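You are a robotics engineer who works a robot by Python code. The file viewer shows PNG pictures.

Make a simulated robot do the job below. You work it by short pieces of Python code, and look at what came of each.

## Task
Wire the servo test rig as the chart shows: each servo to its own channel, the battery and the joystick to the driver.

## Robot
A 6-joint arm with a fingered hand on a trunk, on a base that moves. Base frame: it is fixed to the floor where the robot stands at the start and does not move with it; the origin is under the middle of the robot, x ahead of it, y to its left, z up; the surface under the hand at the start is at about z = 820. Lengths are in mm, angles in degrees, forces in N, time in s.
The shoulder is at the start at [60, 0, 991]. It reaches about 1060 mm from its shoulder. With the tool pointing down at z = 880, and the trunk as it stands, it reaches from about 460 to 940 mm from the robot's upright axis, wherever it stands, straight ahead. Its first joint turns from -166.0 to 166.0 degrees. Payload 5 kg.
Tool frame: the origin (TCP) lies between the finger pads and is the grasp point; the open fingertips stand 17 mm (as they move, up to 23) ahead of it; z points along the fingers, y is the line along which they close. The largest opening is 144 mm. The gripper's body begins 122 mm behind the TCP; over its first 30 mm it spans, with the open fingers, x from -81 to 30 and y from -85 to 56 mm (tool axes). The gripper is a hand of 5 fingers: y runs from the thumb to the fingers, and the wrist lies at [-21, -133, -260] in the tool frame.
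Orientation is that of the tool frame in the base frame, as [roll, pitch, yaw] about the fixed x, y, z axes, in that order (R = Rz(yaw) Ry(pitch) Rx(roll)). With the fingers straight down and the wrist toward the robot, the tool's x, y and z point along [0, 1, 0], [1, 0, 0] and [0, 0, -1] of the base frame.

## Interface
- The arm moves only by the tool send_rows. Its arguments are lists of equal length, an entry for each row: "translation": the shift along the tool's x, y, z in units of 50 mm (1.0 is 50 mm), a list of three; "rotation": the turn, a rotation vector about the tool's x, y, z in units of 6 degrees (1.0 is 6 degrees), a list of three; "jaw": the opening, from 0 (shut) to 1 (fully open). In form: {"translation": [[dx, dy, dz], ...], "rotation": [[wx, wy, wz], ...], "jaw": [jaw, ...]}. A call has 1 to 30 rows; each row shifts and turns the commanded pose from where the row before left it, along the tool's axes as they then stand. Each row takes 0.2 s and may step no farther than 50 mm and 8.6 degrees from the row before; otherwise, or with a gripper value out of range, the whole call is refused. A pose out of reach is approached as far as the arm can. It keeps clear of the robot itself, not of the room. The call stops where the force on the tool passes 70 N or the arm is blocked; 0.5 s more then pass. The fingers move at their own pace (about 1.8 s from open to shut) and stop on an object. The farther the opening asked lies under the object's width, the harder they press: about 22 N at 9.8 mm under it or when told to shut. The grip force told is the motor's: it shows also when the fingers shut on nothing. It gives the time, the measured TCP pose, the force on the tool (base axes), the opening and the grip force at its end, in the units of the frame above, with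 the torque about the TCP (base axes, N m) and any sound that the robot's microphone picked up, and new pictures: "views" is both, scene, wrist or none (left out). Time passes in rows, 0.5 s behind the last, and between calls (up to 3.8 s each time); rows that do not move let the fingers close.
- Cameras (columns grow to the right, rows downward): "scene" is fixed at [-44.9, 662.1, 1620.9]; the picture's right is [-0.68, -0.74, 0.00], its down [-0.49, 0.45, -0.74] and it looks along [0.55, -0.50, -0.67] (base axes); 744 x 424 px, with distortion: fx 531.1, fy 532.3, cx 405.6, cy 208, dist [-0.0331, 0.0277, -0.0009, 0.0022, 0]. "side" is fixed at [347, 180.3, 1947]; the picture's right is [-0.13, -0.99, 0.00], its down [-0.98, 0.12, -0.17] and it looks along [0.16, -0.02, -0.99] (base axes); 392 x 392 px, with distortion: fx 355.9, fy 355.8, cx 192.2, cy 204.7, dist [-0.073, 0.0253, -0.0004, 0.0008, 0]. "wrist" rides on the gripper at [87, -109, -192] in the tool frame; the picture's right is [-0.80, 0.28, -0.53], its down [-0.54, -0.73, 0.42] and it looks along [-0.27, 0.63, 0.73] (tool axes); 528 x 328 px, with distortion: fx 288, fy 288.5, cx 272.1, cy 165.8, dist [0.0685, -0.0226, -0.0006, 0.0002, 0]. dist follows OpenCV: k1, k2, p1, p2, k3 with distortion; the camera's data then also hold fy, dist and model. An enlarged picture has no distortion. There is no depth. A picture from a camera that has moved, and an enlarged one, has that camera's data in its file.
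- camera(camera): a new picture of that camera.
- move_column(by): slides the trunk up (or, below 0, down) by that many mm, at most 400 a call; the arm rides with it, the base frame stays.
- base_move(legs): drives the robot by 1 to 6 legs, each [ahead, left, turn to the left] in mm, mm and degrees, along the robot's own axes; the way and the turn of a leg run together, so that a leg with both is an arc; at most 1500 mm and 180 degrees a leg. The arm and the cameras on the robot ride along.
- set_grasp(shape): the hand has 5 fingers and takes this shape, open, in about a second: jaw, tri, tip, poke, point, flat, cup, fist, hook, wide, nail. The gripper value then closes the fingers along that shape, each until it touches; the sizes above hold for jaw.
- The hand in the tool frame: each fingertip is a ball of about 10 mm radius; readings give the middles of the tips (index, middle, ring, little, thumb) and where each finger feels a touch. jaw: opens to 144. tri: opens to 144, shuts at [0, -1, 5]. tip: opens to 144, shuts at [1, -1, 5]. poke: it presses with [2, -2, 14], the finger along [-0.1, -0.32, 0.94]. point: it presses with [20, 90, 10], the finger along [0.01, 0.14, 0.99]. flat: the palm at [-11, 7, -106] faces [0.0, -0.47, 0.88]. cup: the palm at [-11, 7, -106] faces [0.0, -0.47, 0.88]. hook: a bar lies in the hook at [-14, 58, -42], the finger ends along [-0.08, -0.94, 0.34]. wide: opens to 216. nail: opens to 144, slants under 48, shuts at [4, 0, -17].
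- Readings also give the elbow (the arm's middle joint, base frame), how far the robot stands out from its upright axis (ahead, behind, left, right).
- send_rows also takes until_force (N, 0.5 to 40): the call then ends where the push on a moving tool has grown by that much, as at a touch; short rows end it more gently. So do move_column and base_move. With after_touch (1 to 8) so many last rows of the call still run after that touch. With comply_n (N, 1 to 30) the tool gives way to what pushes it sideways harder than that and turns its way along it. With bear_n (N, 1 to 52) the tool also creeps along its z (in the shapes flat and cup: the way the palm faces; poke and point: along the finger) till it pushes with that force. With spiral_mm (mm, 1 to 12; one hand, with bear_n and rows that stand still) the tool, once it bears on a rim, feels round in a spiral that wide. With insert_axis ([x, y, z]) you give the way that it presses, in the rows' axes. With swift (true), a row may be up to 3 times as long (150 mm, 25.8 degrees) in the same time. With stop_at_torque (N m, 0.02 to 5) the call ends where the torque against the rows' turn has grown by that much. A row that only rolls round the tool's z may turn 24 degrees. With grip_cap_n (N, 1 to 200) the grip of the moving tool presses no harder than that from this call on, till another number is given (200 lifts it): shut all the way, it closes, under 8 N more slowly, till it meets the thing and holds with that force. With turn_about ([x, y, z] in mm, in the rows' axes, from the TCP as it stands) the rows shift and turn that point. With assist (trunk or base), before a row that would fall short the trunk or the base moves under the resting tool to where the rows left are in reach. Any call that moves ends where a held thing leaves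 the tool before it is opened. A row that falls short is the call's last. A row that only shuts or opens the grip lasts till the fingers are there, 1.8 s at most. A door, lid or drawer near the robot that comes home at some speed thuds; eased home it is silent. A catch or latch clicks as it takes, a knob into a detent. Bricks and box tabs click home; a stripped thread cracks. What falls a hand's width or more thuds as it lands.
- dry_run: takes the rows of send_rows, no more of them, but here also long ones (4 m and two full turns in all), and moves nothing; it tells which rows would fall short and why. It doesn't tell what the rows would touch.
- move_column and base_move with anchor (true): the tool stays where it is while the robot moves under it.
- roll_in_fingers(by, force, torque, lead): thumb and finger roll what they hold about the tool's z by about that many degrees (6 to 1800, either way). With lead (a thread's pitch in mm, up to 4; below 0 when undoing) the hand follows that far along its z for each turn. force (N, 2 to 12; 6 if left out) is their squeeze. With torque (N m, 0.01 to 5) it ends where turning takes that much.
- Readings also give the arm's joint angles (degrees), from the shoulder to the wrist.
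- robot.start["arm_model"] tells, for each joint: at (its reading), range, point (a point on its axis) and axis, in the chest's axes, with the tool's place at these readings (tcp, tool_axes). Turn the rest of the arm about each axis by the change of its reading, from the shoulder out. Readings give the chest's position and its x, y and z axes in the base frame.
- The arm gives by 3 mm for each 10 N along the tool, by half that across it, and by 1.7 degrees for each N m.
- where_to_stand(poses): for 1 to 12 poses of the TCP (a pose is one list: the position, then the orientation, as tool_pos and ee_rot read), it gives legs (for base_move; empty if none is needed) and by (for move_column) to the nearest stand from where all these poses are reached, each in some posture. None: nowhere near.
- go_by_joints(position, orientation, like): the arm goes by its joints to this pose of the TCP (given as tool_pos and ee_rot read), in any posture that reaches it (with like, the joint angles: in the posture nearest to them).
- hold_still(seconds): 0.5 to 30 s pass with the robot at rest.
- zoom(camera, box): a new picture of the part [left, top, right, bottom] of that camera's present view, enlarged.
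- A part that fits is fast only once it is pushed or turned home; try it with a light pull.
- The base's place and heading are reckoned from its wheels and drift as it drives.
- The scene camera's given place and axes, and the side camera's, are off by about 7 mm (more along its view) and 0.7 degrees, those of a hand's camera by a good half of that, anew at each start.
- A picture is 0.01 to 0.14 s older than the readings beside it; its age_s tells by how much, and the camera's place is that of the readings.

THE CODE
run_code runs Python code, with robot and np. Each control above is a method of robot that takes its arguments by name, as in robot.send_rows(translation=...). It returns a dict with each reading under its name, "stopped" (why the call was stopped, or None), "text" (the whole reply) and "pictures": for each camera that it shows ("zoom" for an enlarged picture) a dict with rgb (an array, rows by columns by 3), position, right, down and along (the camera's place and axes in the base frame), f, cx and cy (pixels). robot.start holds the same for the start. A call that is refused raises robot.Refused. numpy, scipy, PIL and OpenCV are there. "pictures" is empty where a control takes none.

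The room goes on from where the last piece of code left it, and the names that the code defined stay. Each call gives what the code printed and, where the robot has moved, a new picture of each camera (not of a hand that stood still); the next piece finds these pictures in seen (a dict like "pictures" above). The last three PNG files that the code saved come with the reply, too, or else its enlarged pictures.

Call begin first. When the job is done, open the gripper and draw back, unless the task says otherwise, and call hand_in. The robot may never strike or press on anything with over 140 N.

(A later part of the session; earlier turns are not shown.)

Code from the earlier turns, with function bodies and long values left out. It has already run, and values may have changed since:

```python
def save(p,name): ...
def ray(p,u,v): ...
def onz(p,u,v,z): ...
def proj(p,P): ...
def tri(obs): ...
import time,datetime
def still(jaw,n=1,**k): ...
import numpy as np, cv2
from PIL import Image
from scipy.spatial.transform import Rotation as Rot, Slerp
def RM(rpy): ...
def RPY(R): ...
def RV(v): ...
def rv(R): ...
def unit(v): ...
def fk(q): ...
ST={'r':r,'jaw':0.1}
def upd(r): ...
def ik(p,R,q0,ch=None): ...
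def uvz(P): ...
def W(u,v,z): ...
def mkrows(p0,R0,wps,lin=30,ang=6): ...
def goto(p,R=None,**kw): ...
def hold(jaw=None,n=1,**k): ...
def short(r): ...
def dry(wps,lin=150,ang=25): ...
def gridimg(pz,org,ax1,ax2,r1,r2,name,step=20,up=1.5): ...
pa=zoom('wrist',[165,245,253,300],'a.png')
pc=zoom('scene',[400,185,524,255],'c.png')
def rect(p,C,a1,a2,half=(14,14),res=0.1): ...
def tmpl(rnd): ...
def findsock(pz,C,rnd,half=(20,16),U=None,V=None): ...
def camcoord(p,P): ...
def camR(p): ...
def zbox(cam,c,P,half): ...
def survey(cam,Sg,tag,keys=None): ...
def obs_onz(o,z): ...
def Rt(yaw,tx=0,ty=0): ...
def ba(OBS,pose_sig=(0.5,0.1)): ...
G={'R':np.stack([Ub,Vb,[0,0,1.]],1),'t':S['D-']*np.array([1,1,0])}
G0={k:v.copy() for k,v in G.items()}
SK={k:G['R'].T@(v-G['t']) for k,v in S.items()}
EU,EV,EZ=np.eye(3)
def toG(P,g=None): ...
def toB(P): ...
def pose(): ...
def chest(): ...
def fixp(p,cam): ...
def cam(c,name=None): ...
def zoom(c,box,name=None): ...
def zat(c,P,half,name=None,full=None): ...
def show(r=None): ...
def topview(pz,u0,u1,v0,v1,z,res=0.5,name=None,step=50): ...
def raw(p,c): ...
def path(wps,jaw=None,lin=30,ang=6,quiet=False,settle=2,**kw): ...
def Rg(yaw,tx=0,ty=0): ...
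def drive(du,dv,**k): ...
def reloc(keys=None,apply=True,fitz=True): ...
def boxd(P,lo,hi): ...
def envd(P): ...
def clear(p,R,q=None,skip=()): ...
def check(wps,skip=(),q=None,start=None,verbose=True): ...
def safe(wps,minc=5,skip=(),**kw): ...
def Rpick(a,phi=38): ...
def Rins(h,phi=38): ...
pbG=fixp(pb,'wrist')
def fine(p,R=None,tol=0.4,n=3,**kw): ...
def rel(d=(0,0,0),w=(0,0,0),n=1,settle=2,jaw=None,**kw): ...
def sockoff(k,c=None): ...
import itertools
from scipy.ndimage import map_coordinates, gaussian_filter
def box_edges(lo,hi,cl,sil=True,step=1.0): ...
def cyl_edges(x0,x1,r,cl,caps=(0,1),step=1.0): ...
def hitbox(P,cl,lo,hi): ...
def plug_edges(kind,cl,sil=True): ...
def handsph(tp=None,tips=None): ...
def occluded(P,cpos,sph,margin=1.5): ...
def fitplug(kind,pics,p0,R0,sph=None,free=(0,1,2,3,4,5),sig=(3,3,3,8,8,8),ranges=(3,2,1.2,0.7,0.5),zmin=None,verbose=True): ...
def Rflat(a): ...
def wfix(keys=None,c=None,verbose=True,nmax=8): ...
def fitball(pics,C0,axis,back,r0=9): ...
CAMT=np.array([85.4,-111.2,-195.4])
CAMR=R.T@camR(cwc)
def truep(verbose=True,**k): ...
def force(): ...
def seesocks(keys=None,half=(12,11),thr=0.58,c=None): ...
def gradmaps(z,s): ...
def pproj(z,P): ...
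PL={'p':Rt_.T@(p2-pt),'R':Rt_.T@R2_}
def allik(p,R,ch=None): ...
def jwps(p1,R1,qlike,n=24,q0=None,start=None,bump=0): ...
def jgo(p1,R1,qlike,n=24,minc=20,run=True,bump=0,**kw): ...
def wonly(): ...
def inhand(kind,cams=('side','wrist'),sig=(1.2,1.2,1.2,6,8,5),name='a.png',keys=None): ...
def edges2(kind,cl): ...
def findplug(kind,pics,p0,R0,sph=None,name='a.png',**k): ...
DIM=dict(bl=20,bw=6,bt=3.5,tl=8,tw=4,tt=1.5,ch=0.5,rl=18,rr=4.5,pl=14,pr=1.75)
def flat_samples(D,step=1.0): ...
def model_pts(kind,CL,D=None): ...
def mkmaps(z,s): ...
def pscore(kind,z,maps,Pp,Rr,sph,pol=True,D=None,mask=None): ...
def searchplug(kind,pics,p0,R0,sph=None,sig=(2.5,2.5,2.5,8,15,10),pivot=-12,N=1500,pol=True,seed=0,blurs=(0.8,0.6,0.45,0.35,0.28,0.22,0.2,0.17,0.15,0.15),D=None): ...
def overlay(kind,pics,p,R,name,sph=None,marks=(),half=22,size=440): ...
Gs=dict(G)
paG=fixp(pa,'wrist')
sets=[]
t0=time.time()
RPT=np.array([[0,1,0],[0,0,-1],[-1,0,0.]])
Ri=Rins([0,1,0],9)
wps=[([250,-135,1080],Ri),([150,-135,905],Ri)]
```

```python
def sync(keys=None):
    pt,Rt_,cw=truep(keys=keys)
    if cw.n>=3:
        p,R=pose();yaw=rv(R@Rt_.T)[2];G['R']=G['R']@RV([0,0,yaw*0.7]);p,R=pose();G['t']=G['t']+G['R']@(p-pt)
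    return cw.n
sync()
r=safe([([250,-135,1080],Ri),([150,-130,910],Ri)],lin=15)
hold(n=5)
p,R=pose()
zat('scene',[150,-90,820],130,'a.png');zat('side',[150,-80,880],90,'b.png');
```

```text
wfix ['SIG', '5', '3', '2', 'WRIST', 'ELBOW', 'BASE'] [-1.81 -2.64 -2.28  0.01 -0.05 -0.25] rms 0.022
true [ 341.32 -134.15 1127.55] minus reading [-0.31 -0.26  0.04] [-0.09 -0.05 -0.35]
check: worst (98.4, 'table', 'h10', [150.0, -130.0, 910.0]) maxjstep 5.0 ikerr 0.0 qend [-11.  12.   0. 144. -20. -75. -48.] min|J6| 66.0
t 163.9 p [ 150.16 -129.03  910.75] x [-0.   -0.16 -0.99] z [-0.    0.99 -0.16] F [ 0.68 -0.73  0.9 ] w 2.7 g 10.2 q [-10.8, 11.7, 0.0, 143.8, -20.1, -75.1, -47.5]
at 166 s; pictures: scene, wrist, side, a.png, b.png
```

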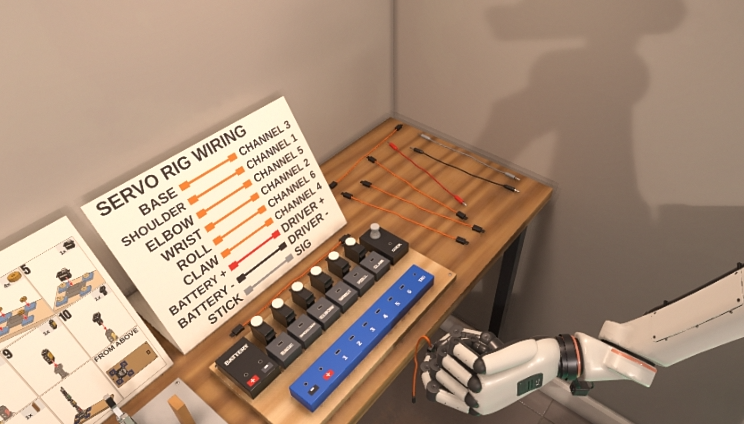

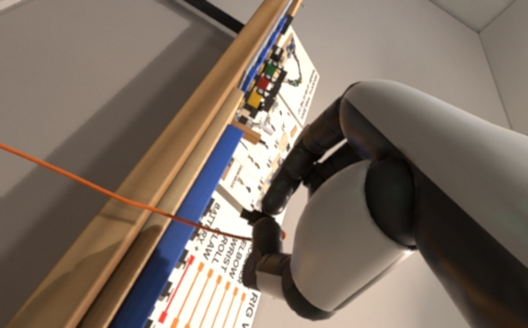

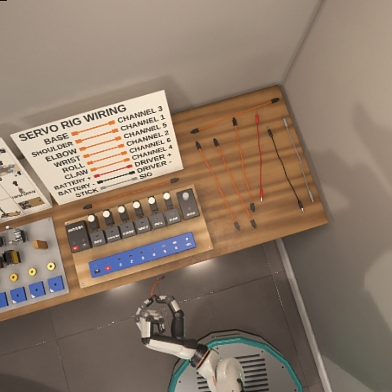

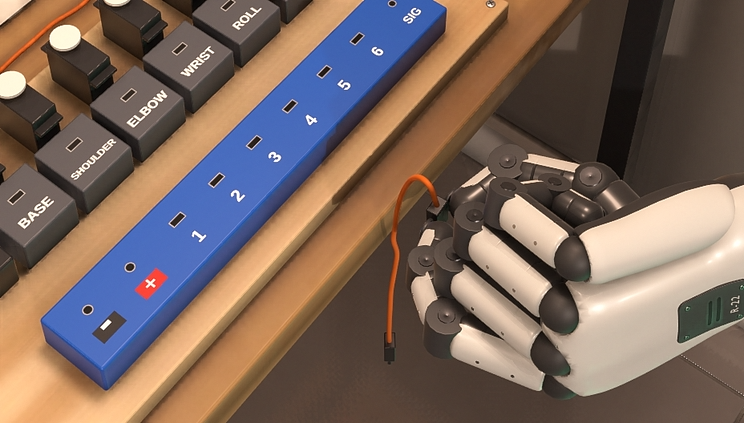

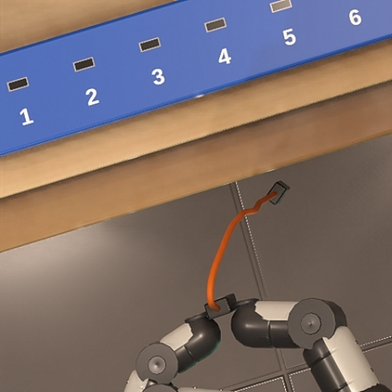

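```python
print(ST['r']['width'],ST['r']['fingertips'],ST['r'].get('touch'))
p2,R2_,pt,Rt_=inhand('flat',cams=('side','wrist','scene'),sig=(2.5,2.5,2.5,12,12,10))
```

```text
2.7 [[4.8, 11.5, -15.0], [-11.8, -3.5, -83.4], [-34.6, -5.8, -93.3], [-51.9, -6.3, -100.2], [3.9, -14.4, -17.5]] [[-0.3, 5.1, -7.0], None, None, None, [-2.4, -6.6, -5.7]]
wfix [] [0. 0. 0. 0. 0. 0.] rms None
true [ 149.9  -125.83  910.6 ] minus reading [-0.16  3.18 -0.25] [-0.17 -0.11 -0.29]
plug [ 153.34 -133.9   894.89] d [-0.27 -0.46 -0.52] score 0.42 axis [ 0.04  0.01 -1.  ] wide [1.   0.03 0.04]
in tool [16.79 -3.46 -5.46] axis [ 0.98 -0.04  0.17] phi 9.9 wide [-0.04 -1.    0.02] w 2.7 g 10.2 [[-0.3, 5.1, -7.0], None, None, None, [-2.4, -6.6, -5.7]]
at 166 s; pictures: a.png
```

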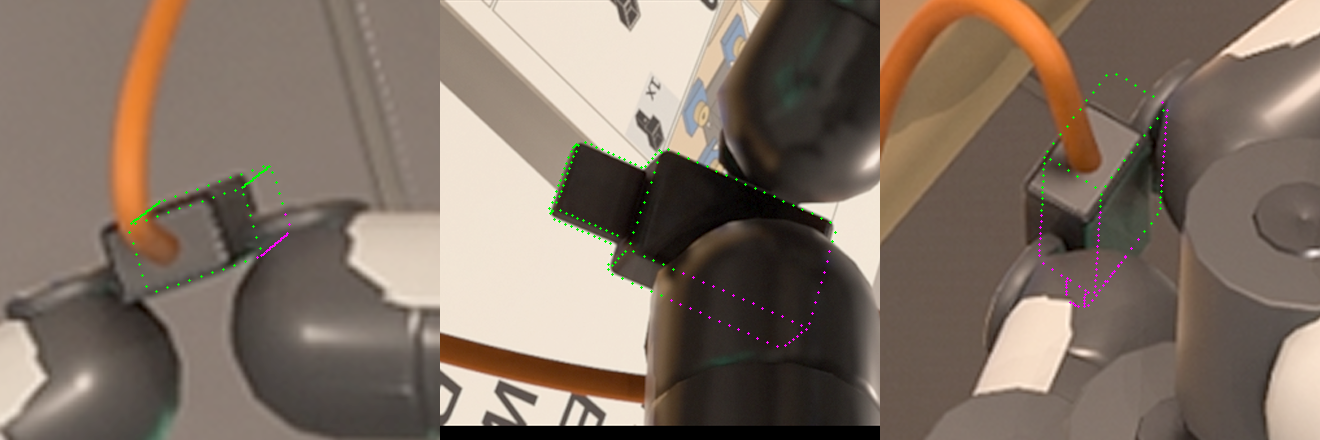

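```python
r=path([([150,-95,908],Ri),([120,-45,908],Ri)],lin=8)
zat('side',[140,-50,880],90,'a.png')
r=path([([71,5,905],Ri)],lin=8)
zat('scene',[110,-40,850],100,'b.png');zat('side',[110,-30,880],90,'c.png');
print(ST['r']['width'],ST['r']['fingertips'],ST['r'].get('touch'))
```

```text
t 169.5 p [121.29 -43.7  909.65] x [ 0.   -0.16 -0.99] z [ 0.01  0.99 -0.16] F [ 0.34 -0.36  0.2 ] w 2.7 g 10.5 q [-15.1, 20.8, 0.0, 129.2, -19.3, -68.0, -47.8] 
t 172.1 p [ 72.32   4.33 905.75] x [ 0.   -0.16 -0.99] z [ 0.    0.99 -0.16] F [ 0.26 -0.25  0.6 ] w 2.7 g 9.6 q [-20.6, 27.0, 0.0, 119.3, -16.8, -62.4, -49.6] 
2.7 [[4.8, 11.5, -15.0], [-11.8, -3.5, -83.4], [-34.6, -5.8, -93.3], [-51.9, -6.3, -100.2], [3.9, -14.4, -17.5]] [[-0.9, 5.1, -7.3], None, None, None, [-1.9, -7.4, -6.2]]
at 173 s; pictures: scene, wrist, side, a.png, b.png, c.png
```

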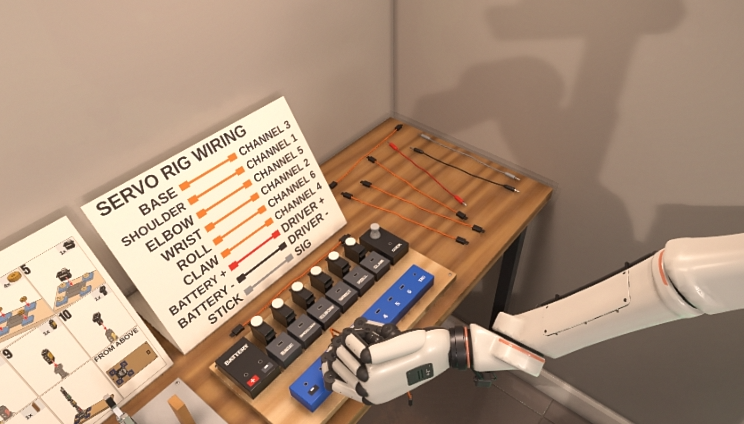

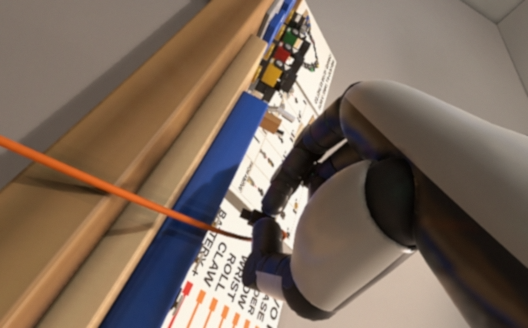

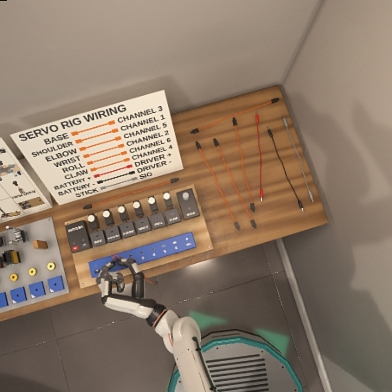

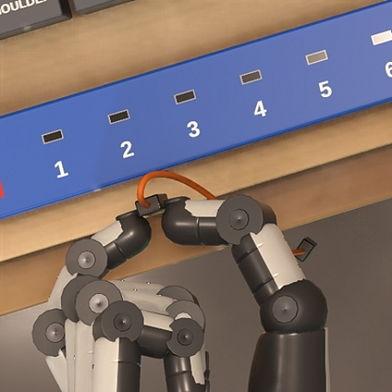

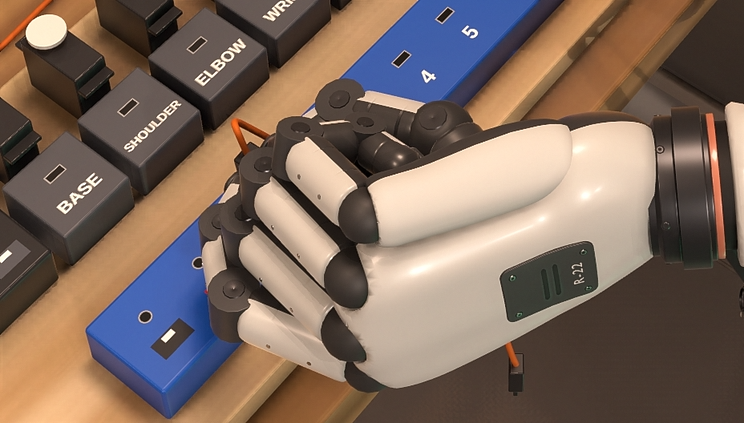

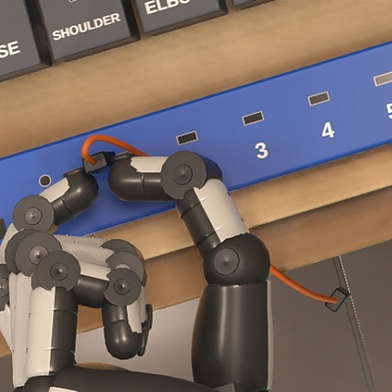

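```python
def searchplug(kind,pics,p0,R0,sph=None,sig=(2.5,2.5,2.5,8,15,10),pivot=-12,N=1500,pol=True,seed=0,blurs=(0.8,0.6,0.45,0.35,0.28,0.22,0.2,0.17,0.15,0.15),D=None,wfloat=0.0):
    """X: shift of the plug in the hand (3), turn (3), shift of the hand against the fixed cameras (3)"""
    rng=np.random.default_rng(seed);sig=np.r_[np.array(sig,float),np.ones(3)*wfloat];piv=p0+pivot*R0[:,0]
    if kind=='round': sig[3]=0
    def poses(X):
        Rr=R0@Rot.from_rotvec(X[:,3:6],degrees=True).as_matrix();return piv+X[:,:3]-pivot*Rr[:,:,0],Rr
    best=np.zeros((1,9));fl=sig[6:].any()
    if fl: blurs=(blurs[0],blurs[0])+tuple(blurs[1:4])+tuple(blurs[3:]);N=int(N*1.3)
    for it,blur in enumerate(blurs):
        n=N*3 if it==0 else N
        X=best[rng.integers(len(best),size=n)]+(rng.normal(size=(n,9))*sig if it==0 else rng.multivariate_normal(np.zeros(9),np.cov(best.T)*0.5+np.diag((sig*0.02)**2),size=n))
        X[:len(best)]=best;Pp,Rr=poses(X);score=0;tot=0
        for z in pics:
            s=max(blur*z['f']/((p0-z['position'])@z['along']),0.7);o_=X[:,6:]*(z['cam']!='wrist')
            a,b=pscore(kind,z,mkmaps(z,s),Pp+o_,Rr,None if sph is None else (sph[0]+o_[0],sph[1]),pol,D);score=score+a;tot+=b
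        score=score-0.15*((X/np.where(sig>0,sig,1))**2).sum(1)
        o=np.argsort(-score);best=X[o[:40]]
    xb=best[:8].mean(0,keepdims=True);p,R=poses(xb);searchplug.off=xb[0,6:]
    return p[0]+xb[0,6:],R[0],score[o[0]]/max(tot,1)
def findplug(kind,pics,p0,R0,sph=None,name='a.png',marks=(),**k):
    p,R,s=searchplug(kind,pics,p0,R0,sph,**k);off=searchplug.off
    print('plug',p,'d',p-p0,'hand off',off,'score',round(s,2),'axis',R[:,0],'wide',R[:,1])
    pics=[dict(z,position=z['position']+off*(z['cam']=='wrist')) for z in pics]
    if name: overlay(kind,pics,p,R,name,None if sph is None else (sph[0]+off,sph[1]),marks=marks)
    return p,R
def inhand(kind,cams=('side','wrist'),sig=(0.8,0.8,0.8,5,6,5),name='a.png',keys=None,wfloat=None,usesock=True,marks=(),**k):
    if usesock: pt,Rt_,cw=truep(keys=keys)
    if not usesock or cw.n<3:
        c=cam('wrist');Rt_=camR(c)@CAMR.T;pt=c['position']-Rt_@CAMT;cw=lambda z:z;wf=(2,2,1.2)
        pr=pose()[0];d=(pr-pt)*0.5;pt=pt+d;cw=lambda z:dict(z,position=z['position']+d)
    else: wf=(0.2,0.2,0.2)
    C0=pt+Rt_@PL['p']
    pics=[cw(zat('wrist',C0,20)) if c=='wrist' else zat(c,C0,20) for c in cams]
    p2,R2=findplug(kind,pics,C0,Rt_@PL['R'],handsph((pt,Rt_)),sig=sig,name=name,wfloat=np.array(wf if wfloat is None else wfloat),marks=marks,**k)
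    pt=pt+searchplug.off
    PL.update(p=Rt_.T@(p2-pt),R=Rt_.T@R2);a=PL['R'][:,0]
    print('in tool',PL['p'],'axis',a,'phi',round(np.degrees(np.arctan2(a[2],a[0])),1),'wide',PL['R'][:,1],'w',ST['r']['width'],'g',ST['r']['gripper_force'])
    return p2,R2,pt,Rt_
PL['p']=np.array([16.2,-3,-5.1])
t0=time.time();p2,R2_,pt,Rt_=inhand('flat',usesock=False,sig=(1,1,1,5,6,6));print(time.time()-t0,'tip',p2+7.8*R2_[:,0],SK['1'])
```

```text
plug [ 72.1   -1.77 890.81] d [-3.11  0.49 -0.2 ] hand off [-2.85 -0.53  0.04] score 0.5 axis [ 0.06 -0.01 -1.  ] wide [1.   0.07 0.06]
in tool [16.27 -2.74 -4.05] axis [ 0.99 -0.06  0.15] phi 8.8 wide [-0.07 -1.    0.06] w 2.7 g 9.6
13.434220314025879 tip [ 72.55  -1.84 883.02] [ 74.19   0.01 862.42]
at 173 s; pictures: a.png
```

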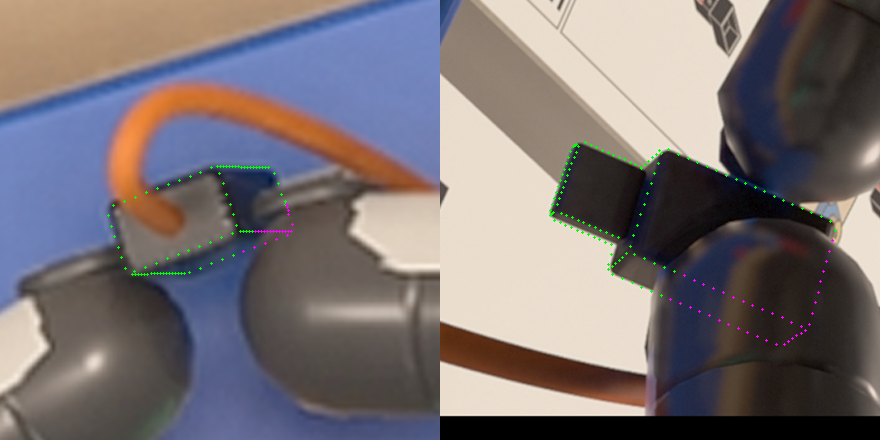

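```python
def tiplen(kind): return DIM['tl'] if kind=='flat' else DIM['pl']
def want(kind,R2):
    if kind=='flat':
        Rw=RPT if R2[0,1]>0 else RPT@RV([180,0,0]);return Rw@R2.T
    a=R2[:,0];ax=np.cross(a,-EZ);s=np.linalg.norm(ax);return RV(ax/(s+1e-12)*np.degrees(np.arctan2(s,-a[2])))
def align(kind,p2,R2,pt,target,frac=1.0,n=4):
    dR=RV(rv(want(kind,R2))*frac);tip=p2+tiplen(kind)*R2[:,0]
    d=np.array(target)+dR@(pt-tip)-pt;print('align d',d,'w',rv(dR))
    n=max(n,int(np.linalg.norm(d)/6)+1,int(np.linalg.norm(rv(dR))/3)+1)
    p0,R0=pose();T,Ro,_=mkrows(p0,R0,[(p0+d,dR@R0)],np.linalg.norm(d)/n+1e-6,99)
    T+=[[0,0,0]]*2;Ro+=[[0,0,0]]*2
    r=upd(robot.send_rows(translation=T,rotation=Ro,jaw=[ST['jaw']]*len(T)))
    if r['stopped'] or short(r): print('STOP',r['stopped'],short(r))
    return r
align('flat',p2,R2_,pt,SK['1']+[0,0,4])
p2,R2_,pt,Rt_=inhand('flat',usesock=False,sig=(0.6,0.6,0.6,3,4,4),marks=[SK['1']]);print('tip',p2+7.8*R2_[:,0]-SK['1'],force())
```

```text
align d [  3.43   1.76 -16.39] w [ 0.61  3.3  -3.9 ]
plug [ 74.06   0.04 873.8 ] d [-0.79 -0.38  0.41] hand off [-1.07 -0.58  0.04] score 0.31 axis [ 0.04 -0.04 -1.  ] wide [1.   0.   0.04]
in tool [15.86 -2.98 -3.9 ] axis [ 0.99 -0.1   0.12] phi 6.7 wide [-0.11 -0.99  0.06] w 3.0 g 10.2
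tip [ 0.22 -0.27  3.59] [ 0.45 -0.89 -0.9 ]
at 175 s; pictures: scene, wrist, side, a.png
```

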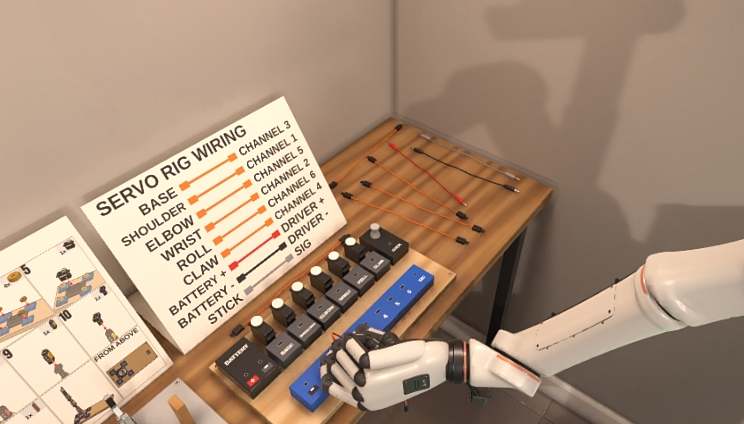

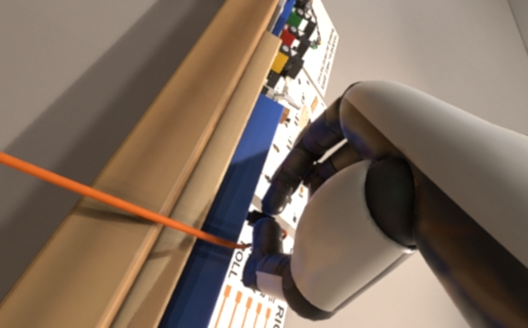

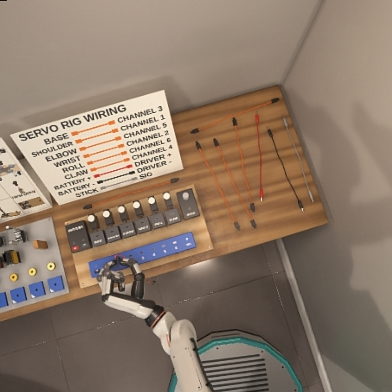

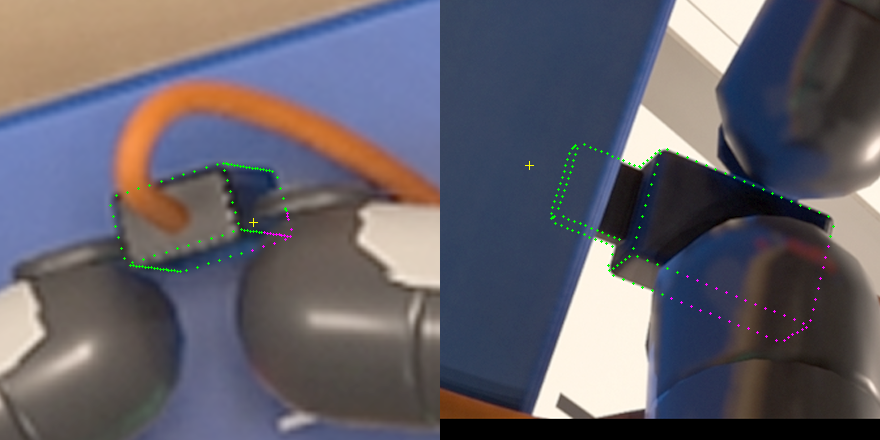

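```python
def brief(r):
    p,R=pose();print('z',round(p[2],1),'p',p[:2],'F',force(),'w',r['width'],'g',r['gripper_force'],'touch',r.get('touch'),'|',r['stopped'],'|',[l for l in r['text'].split('\n') if any(s in l.lower() for s in('sound','click','thud','spiral','sank','went','heard','mean force'))])
z0=pose()[0][2];print(z0)
r=rel([0,0,-12],n=24,settle=0,until_force=3);brief(r)
p2,R2_,pt,Rt_=inhand('flat',usesock=False,sig=(0.6,0.6,0.6,3,4,4),marks=[SK['1']]);print('tip',p2+7.8*R2_[:,0]-SK['1'],force())
```

```text
889.4479350152129
z 886.0 p [73.67  5.11] F [ 0.54 -0.4   1.5 ] w 2.8 g 9.2 touch [[-0.7, 5.4, -6.9], None, None, None, [-1.5, -7.6, -6.4]] | stopped in row 9: the force on the tool changed by as much as was asked; the commanded pose now lies on the row's line, as far along as the tool got | []
plug [ 74.4   -0.1  870.52] d [-1.4   0.21 -0.07] hand off [-1.58 -0.4   0.16] score 0.23 axis [ 0.05 -0.02 -1.  ] wide [1.   0.03 0.05]
in tool [15.98 -3.13 -3.25] axis [ 0.98 -0.11  0.14] phi 7.9 wide [-0.12 -0.99  0.09] w 2.8 g 9.2
tip [ 0.63 -0.25  0.31] [ 0.54 -0.4   1.5 ]
at 177 s; pictures: scene, wrist, side, a.png
```

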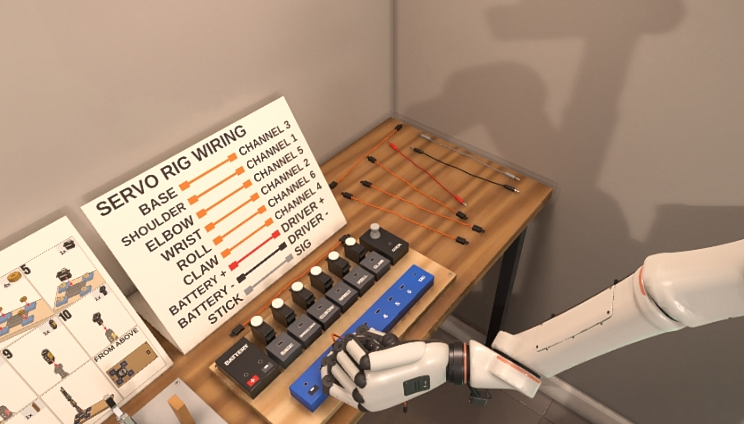

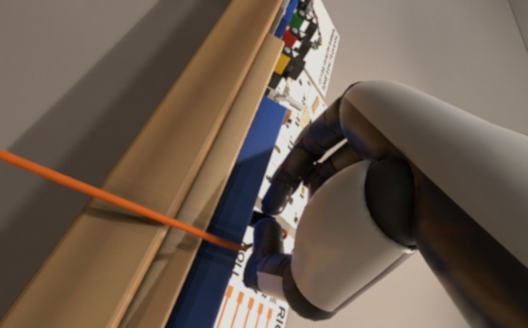

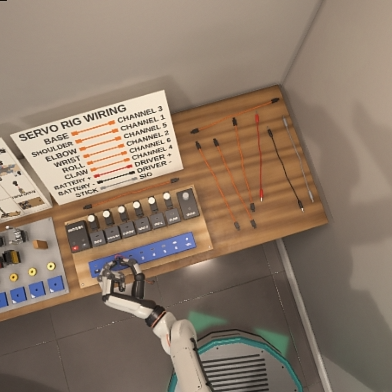

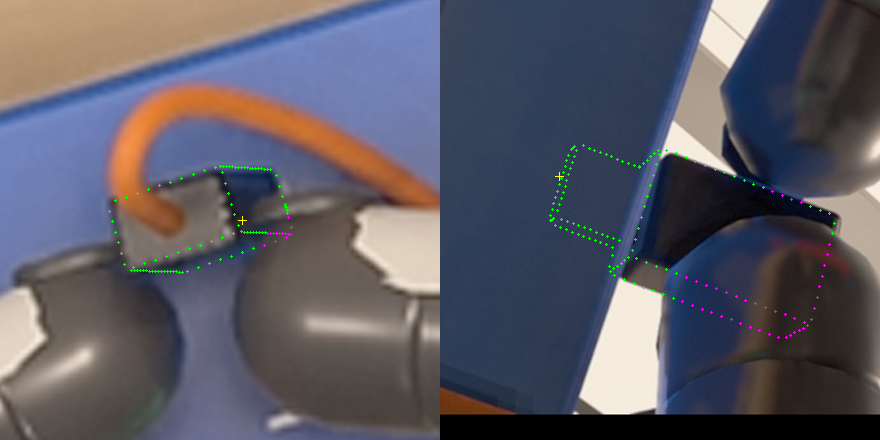

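```python
import re
def peck(du,dv,up=2.0,down=7,F=3):
    rel([0,0,up],settle=0);rel([du,dv,0],settle=1)
    n=int(down/0.5);r=rel([0,0,-down],n=n,settle=0,until_force=F)
    m=re.search(r'row (\d+)',r['stopped'] or '');k=int(m.group(1)) if m else n
    print('peck',du,dv,'travel',k*0.5,end=' ');brief(r);return k*0.5
peck(-0.7,0.25)
p2,R2_,pt,Rt_=inhand('flat',usesock=False,sig=(0.6,0.6,0.6,3,4,4),marks=[SK['1']]);print('tip',p2+7.8*R2_[:,0]-SK['1'],force())
```

```text
peck -0.7 0.25 travel 4.0 z 884.2 p [73.32  5.99] F [0.03 0.2  1.4 ] w 2.8 g 9.8 touch [[-1.2, 5.6, -7.4], None, None, None, [0.1, -7.2, -7.6]] | stopped in row 8: the force on the tool changed by as much as was asked; the commanded pose now lies on the row's line, as far along as the tool got | []
plug [ 73.25   0.27 869.39] d [-1.38 -1.33 -0.3 ] hand off [-1.35 -1.22 -0.06] score 0.23 axis [ 0.06 -0.03 -1.  ] wide [1.   0.04 0.06]
in tool [16.23 -3.12 -3.32] axis [ 0.99 -0.11  0.12] phi 7.1 wide [-0.13 -0.99  0.09] w 2.8 g 9.8
tip [-0.5   0.   -0.82] [0.03 0.2  1.4 ]
at 181 s; pictures: scene, wrist, side, a.png
```

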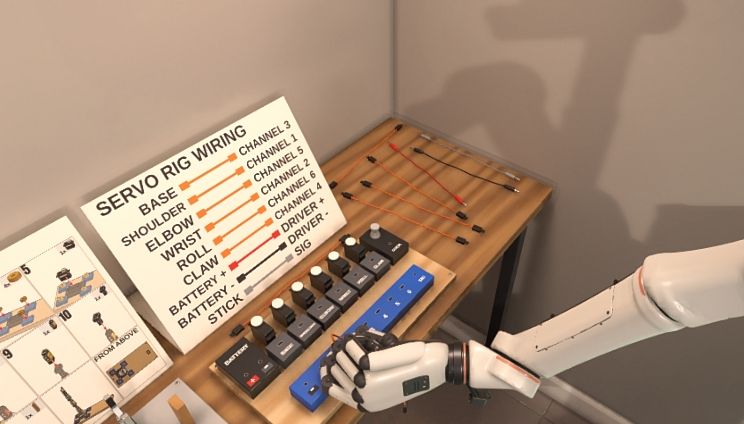

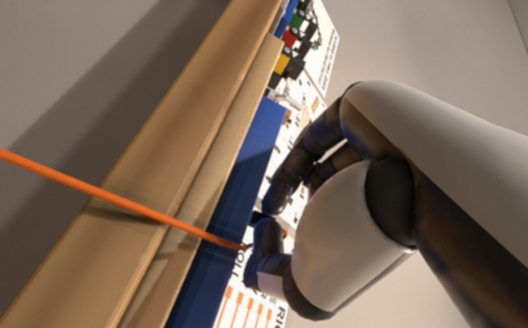

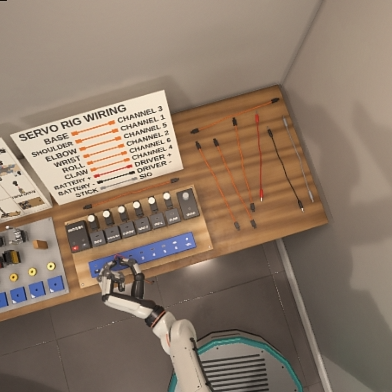

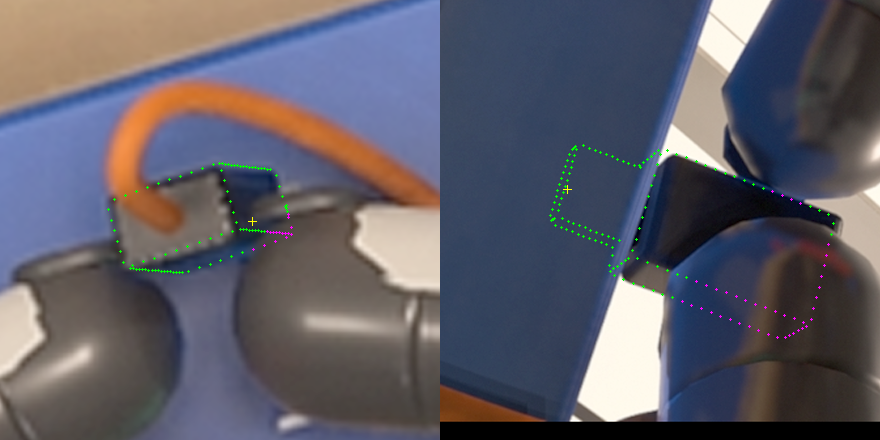

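```python
peck(0.6,0.0,F=6,down=10)
zw=zat('wrist',SK['1']+[0,0,15],20,'b.png');zs=zat('side',SK['1']+[0,0,15],20);save(dict(rgb=cv2.resize(zs['rgb'][130:262,130:262],None,fx=5,fy=5,interpolation=cv2.INTER_CUBIC)),'c.png')
```

```text
peck 0.6 0.0 travel 10.0 z 878.8 p [73.63  7.76] F [ 2.61 -0.15  3.5 ] w 1.4 g 9.4 touch [[-0.5, 4.1, -6.4], None, None, None, [1.0, -7.4, -5.4]] | None | []
at 187 s; pictures: scene, wrist, side, b.png, c.png
```

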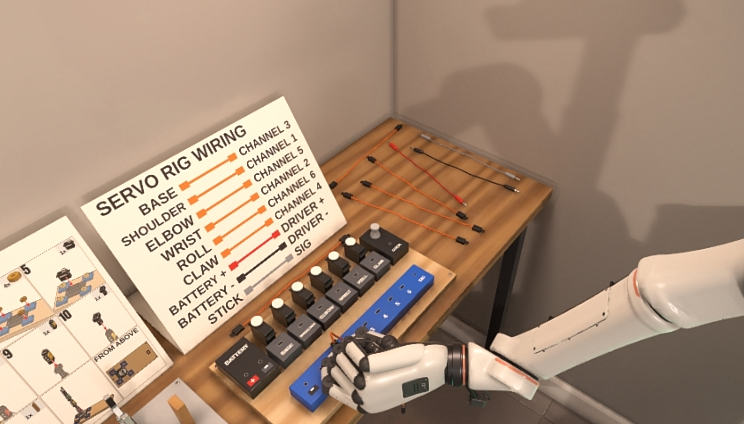

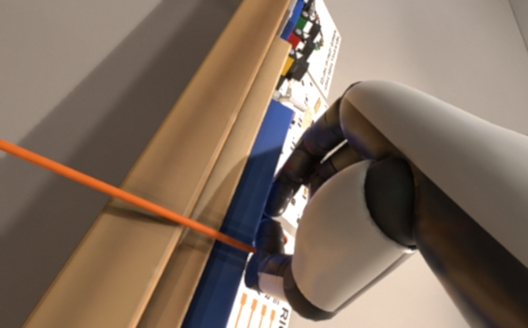

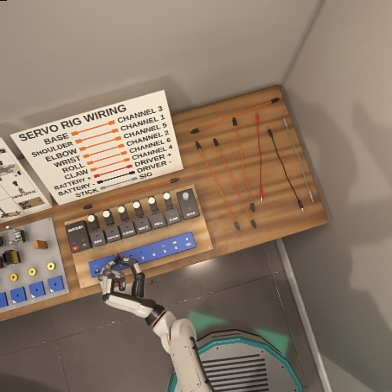

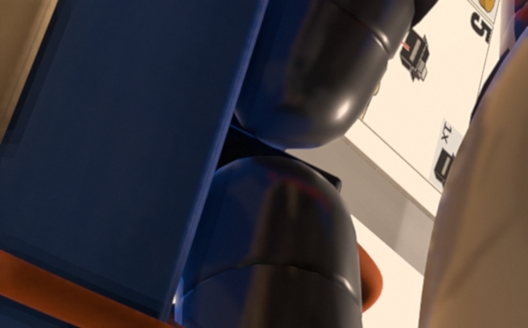

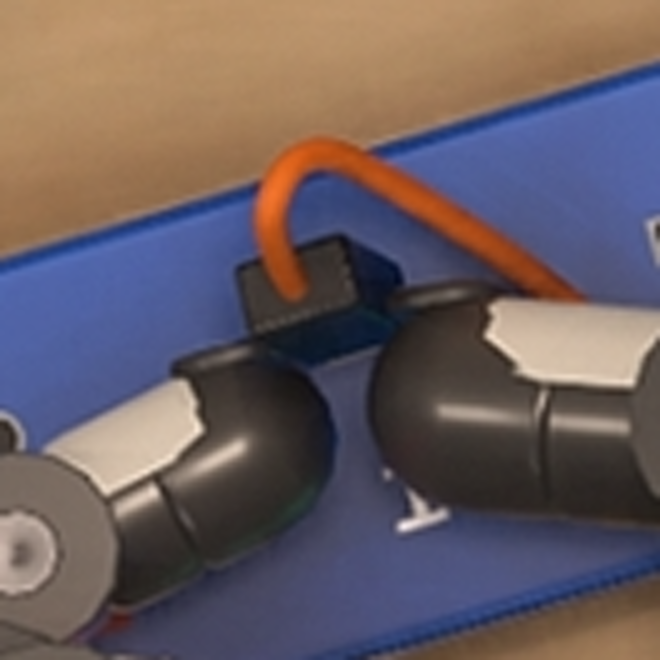

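```python
P0=SK['1']+[0,0,4];pics=[zat('side',P0+[0,0,10],20),zat('scene',P0+[0,0,10],20)]
p2,R2_=findplug('flat',pics[:1],P0,RV([-10,-6,0])@RPT,None,sig=(1,1,3,5,7,7),pivot=4,marks=[SK['1']])
print('tip',p2+7.8*R2_[:,0]-SK['1'],'rear',p2-20*R2_[:,0]-SK['1'])
c=cam('wrist');pics.append(zat('wrist',P0+[0,0,10],20))
overlay('flat',pics,p2,R2_,'a.png',None,marks=[SK['1']]);print(ST['r']['fingertips'])
```

```text
plug [ 73.89   1.23 868.1 ] d [-0.3   1.22  1.67] hand off [0. 0. 0.] score 0.33 axis [ 0.05 -0.17 -0.98] wide [1.   0.01 0.05]
tip [ 0.07 -0.12 -2.  ] rear [-1.25  4.65 25.36]
[[4.9, 9.8, -15.5], [-11.8, -3.5, -83.4], [-34.6, -5.8, -93.3], [-51.9, -6.3, -100.2], [1.9, -15.7, -17.2]]
at 187 s; pictures: a.png
```

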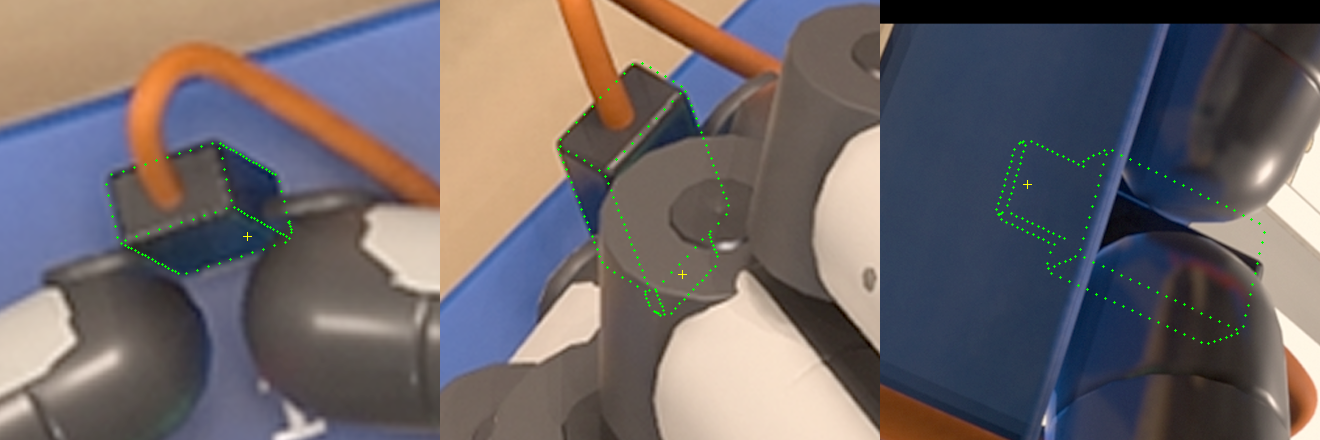

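```python
def insock(k,kind='flat',P0=None,R0=None,cams=('side','scene'),sig=(0.8,0.8,2.5,4,5,5),name='a.png',sph=True):
    P0=SK[k]+[0,0,3] if P0 is None else P0;R0=RPT if R0 is None else R0
    pics=[zat(c,SK[k]+[0,0,12],20) for c in cams];pics=[z for z in pics if z is not None]
    p2,R2=findplug(kind,pics,P0,R0,handsph() if sph else None,sig=sig,pivot=4,marks=[SK[k]],name=name)
    print('tip',p2+tiplen(kind)*R2[:,0]-SK[k],'shoulder height',round(p2[2]-SK[k][2],2),'tilt',np.degrees(R2[:2,0]),'w',ST['r']['width'],'F',force());return p2,R2
r=rel([0.6,-2.8,0.4],n=4,grip_cap_n=6);brief(r)
p2,R2_=insock('1',P0=p2,R0=RV([5,0,0])@R2_)
```

```text
z 877.8 p [75.    4.58] F [ 2.36 -0.41  1.9 ] w 0.2 g 6.6 touch [None, None, None, None, [6.2, -4.1, -10.8]] | None | ['mean force: [0.87, -2.97, 1.77]']
plug [ 72.58  -0.04 867.94] d [-1.31 -1.27 -0.16] hand off [0. 0. 0.] score 0.37 axis [ 0.24  0.03 -0.97] wide [ 0.97 -0.06  0.24]
tip [ 0.24  0.18 -2.06] shoulder height 5.52 tilt [13.58  1.64] w 0.2 F [ 2.36 -0.41  1.9 ]
at 189 s; pictures: scene, wrist, side, a.png
```

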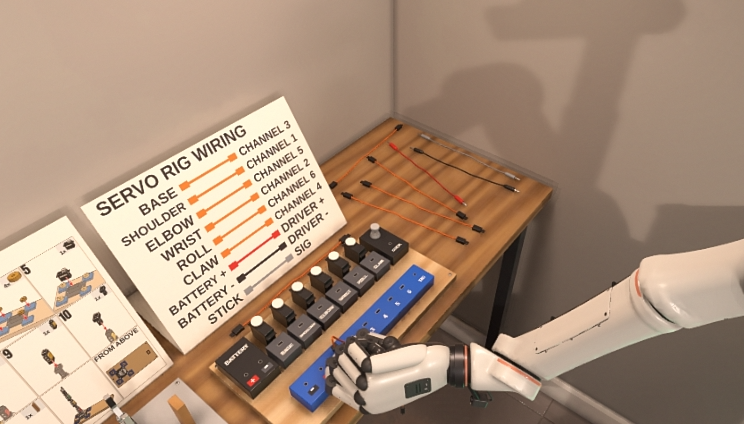

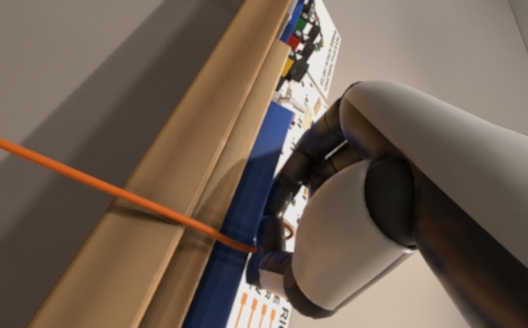

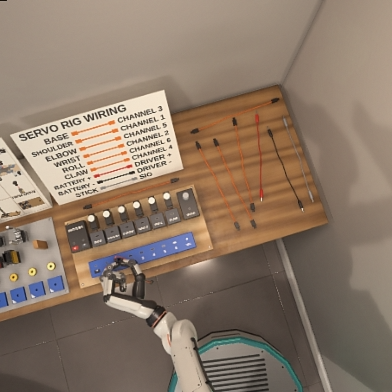

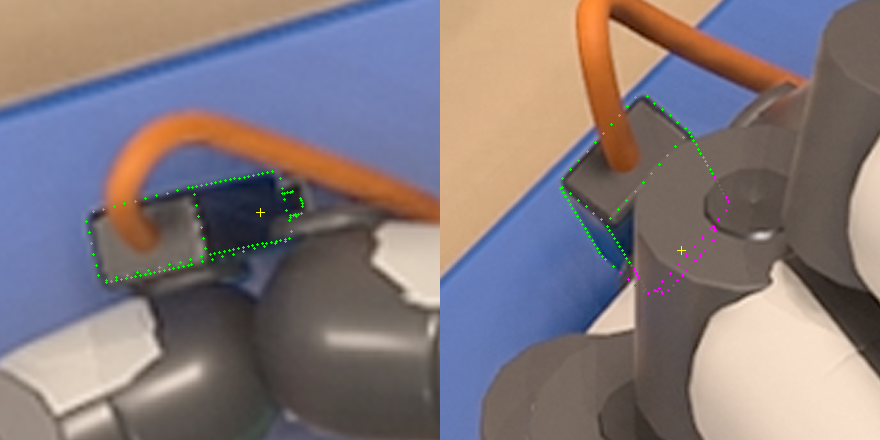

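```python
p,R=pose();d=R.T@np.array([0,14.5,6.])/50
T=[[0,0,0],(d/3).tolist(),(d/3).tolist(),(d/3).tolist(),[0,0,0],[0,0,0]]
r=upd(robot.send_rows(translation=T,rotation=[[0,0,0]]*6,jaw=[0.18]*6,grip_cap_n=8));ST['jaw']=0.18;brief(r);print(r['fingertips'])
p2,R2_=insock('1',P0=p2,R0=R2_,sig=(1.5,1.5,2.5,5,8,8))
```

```text
z 883.5 p [74.75 18.83] F [-0.25 -0.26  0.6 ] w 27.4 g 0.1 touch None | None | ['mean force: [0.33, 0.16, 0.1]']
[[2.6, 23.7, -15.9], [-13.1, -6.1, -66.9], [-34.8, -9.5, -78.0], [-51.0, -12.1, -87.6], [3.1, -24.3, -18.3]]
plug [ 76.33   1.21 865.94] d [ 3.75  1.25 -2.01] hand off [0. 0. 0.] score 0.29 axis [-0.06 -0.21 -0.98] wide [ 1.   -0.01 -0.06]
tip [ 1.65 -0.4  -4.11] shoulder height 3.51 tilt [ -3.61 -11.76] w 27.4 F [-0.25 -0.26  0.6 ]
at 191 s; pictures: scene, wrist, side, a.png
```

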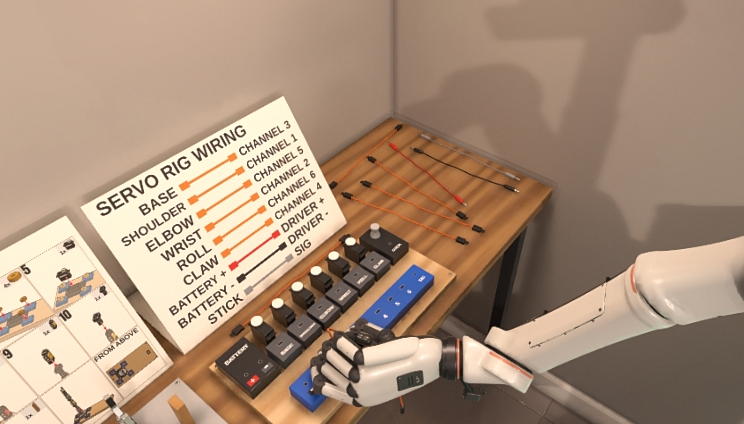

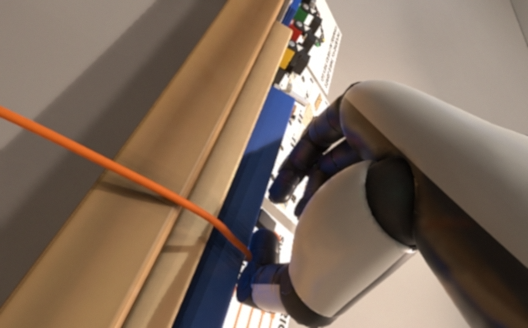

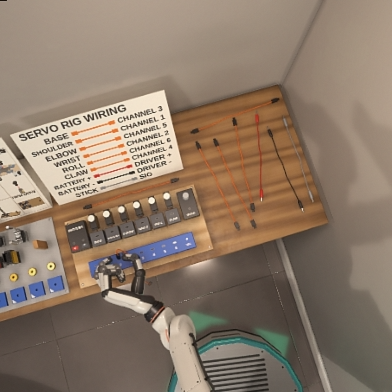

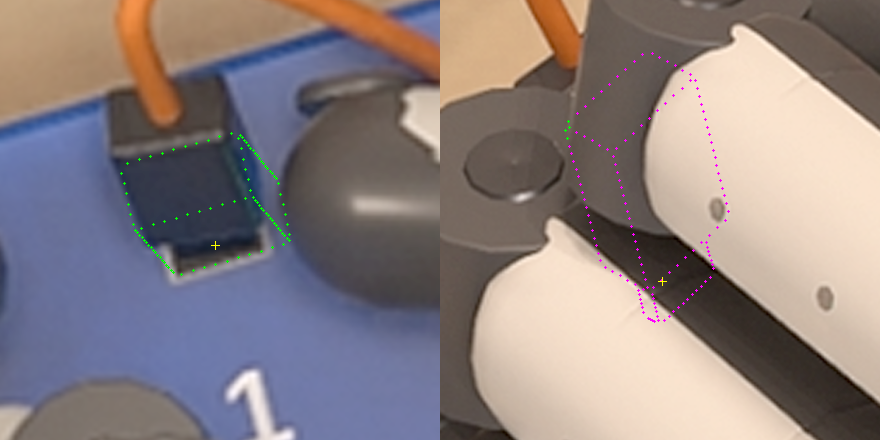

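```python
R0=RV([-30,7,0])@RPT
p2,R2_=insock('1',P0=SK['1']-6*R0[:,0],R0=R0,cams=('side',),sig=(1.5,1.5,1.5,6,6,6),sph=False)
zat('side',SK['1']+[25,-10,10],50,'b.png');zat('wrist',SK['1']+[0,0,15],35,'c.png')
p,R=pose();print([p+R@np.array(ST['r']['fingertips'][i]) for i in(0,4)],p2-12*R2_[:,0])
```

```text
plug [ 75.01   3.34 867.35] d [ 0.12  0.34 -0.23] hand off [0. 0. 0.] score 0.46 axis [-0.11 -0.48 -0.87] wide [ 0.99 -0.09 -0.08]
tip [-0.07 -0.41 -1.86] shoulder height 4.93 tilt [ -6.51 -27.48] w 27.4 F [-0.25 -0.26  0.6 ]
[array([ 50.  ,   4.43, 884.71]), array([ 97.62,  -1.39, 881.84])] [ 76.37   9.1  877.79]
at 191 s; pictures: a.png, b.png, c.png
```

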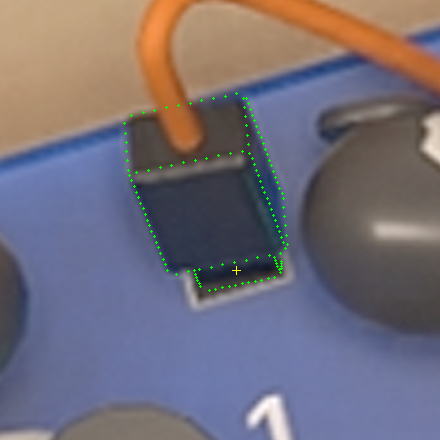

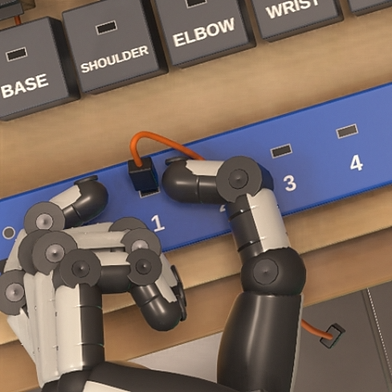

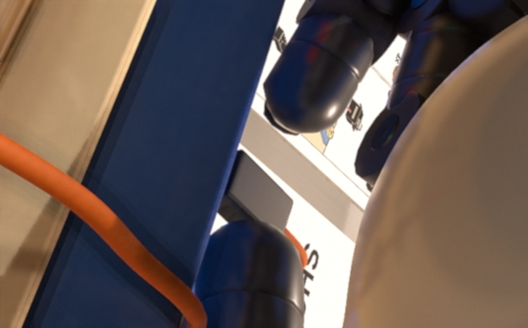

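```python
p,R=pose();d=R.T@np.array([2.5,6.5,-4.2])/50
T=[(d/2).tolist(),(d/2).tolist(),[0,0,0]]+[[0,0,0]]*5
r=upd(robot.send_rows(translation=T,rotation=[[0,0,0]]*8,jaw=[0.18,0.18,0.18]+[0]*5,grip_cap_n=10));ST['jaw']=0;brief(r);print(r['fingertips'])
p2,R2_=insock('1',P0=p2,R0=R2_,cams=('side',),sig=(1.5,1.5,1.5,6,8,8),sph=False)
zat('side',SK['1']+[25,-10,10],50,'b.png');zat('wrist',SK['1']+[0,0,15],35,'c.png');
```

```text
z 879.4 p [75.2  23.73] F [0.13 0.18 1.9 ] w 4.3 g 10.0 touch [[5.4, 3.3, -13.7], None, None, None, [3.3, -8.0, -15.0]] | None | ['mean force: [0.17, -0.09, 0.56]']
[[4.9, 10.9, -15.2], [-11.5, -5.5, -79.0], [-35.4, -9.6, -90.6], [-52.0, -9.1, -97.9], [3.4, -15.4, -18.2]]
plug [ 74.62   5.45 866.32] d [-0.39  2.11 -1.03] hand off [0. 0. 0.] score 0.25 axis [-0.06 -0.83 -0.55] wide [ 0.98 -0.16  0.14]
tip [-0.01 -1.04 -0.42] shoulder height 3.9 tilt [ -3.22 -47.62] w 4.3 F [0.13 0.18 1.9 ]
at 194 s; pictures: scene, wrist, side, a.png, b.png, c.png
```

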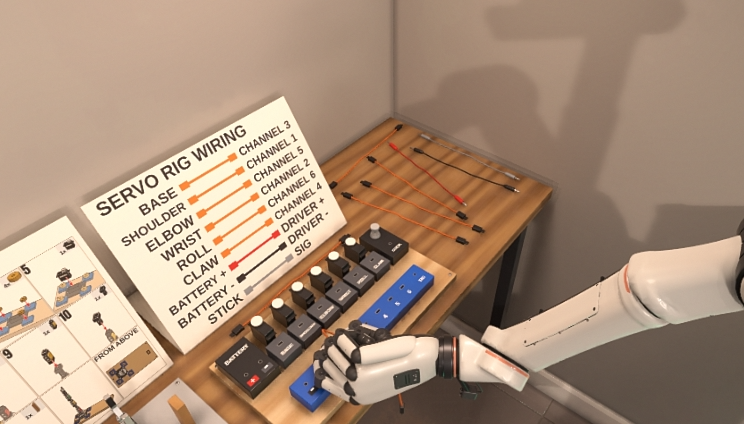

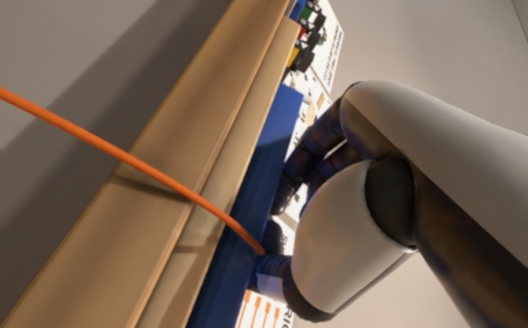

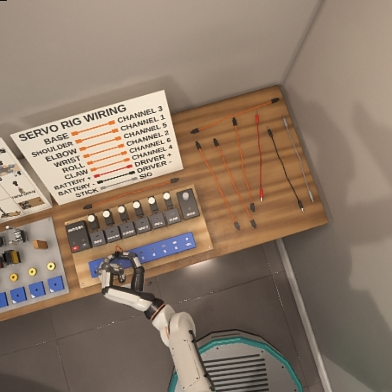

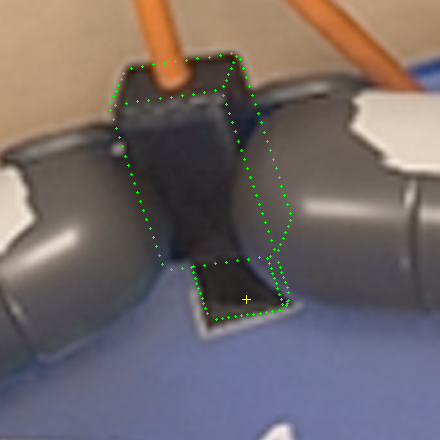

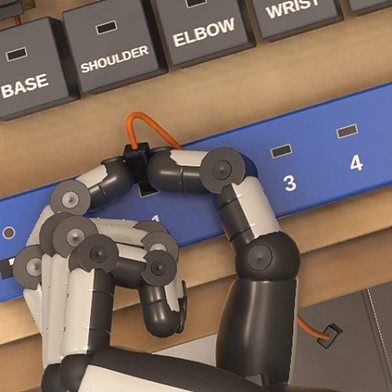

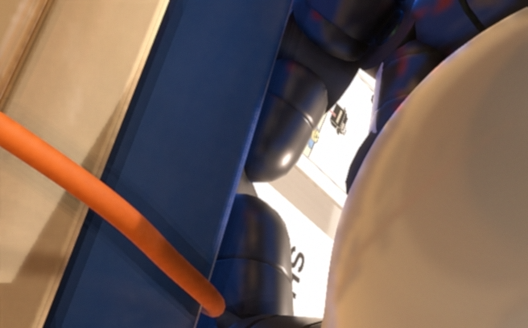

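```python
r=hold(0.0,n=2,grip_cap_n=7)
r=rel([0,-4,20],n=8);brief(r)
zat('side',SK['1']+[10,-5,25],35,'a.png');zat('wrist',pose()[0],35,'b.png');zat('scene',[150,-100,760],60,'c.png');
```

```text
z 899.2 p [76.9 21.3] F [-1.04 -0.12 -1.1 ] w 3.3 g 7.1 touch [[4.9, 3.7, -14.3], None, None, None, [4.3, -7.6, -15.9]] | None | ['mean force: [0.23, -0.16, -0.32]']
at 197 s; pictures: scene, wrist, side, a.png, b.png, c.png
```

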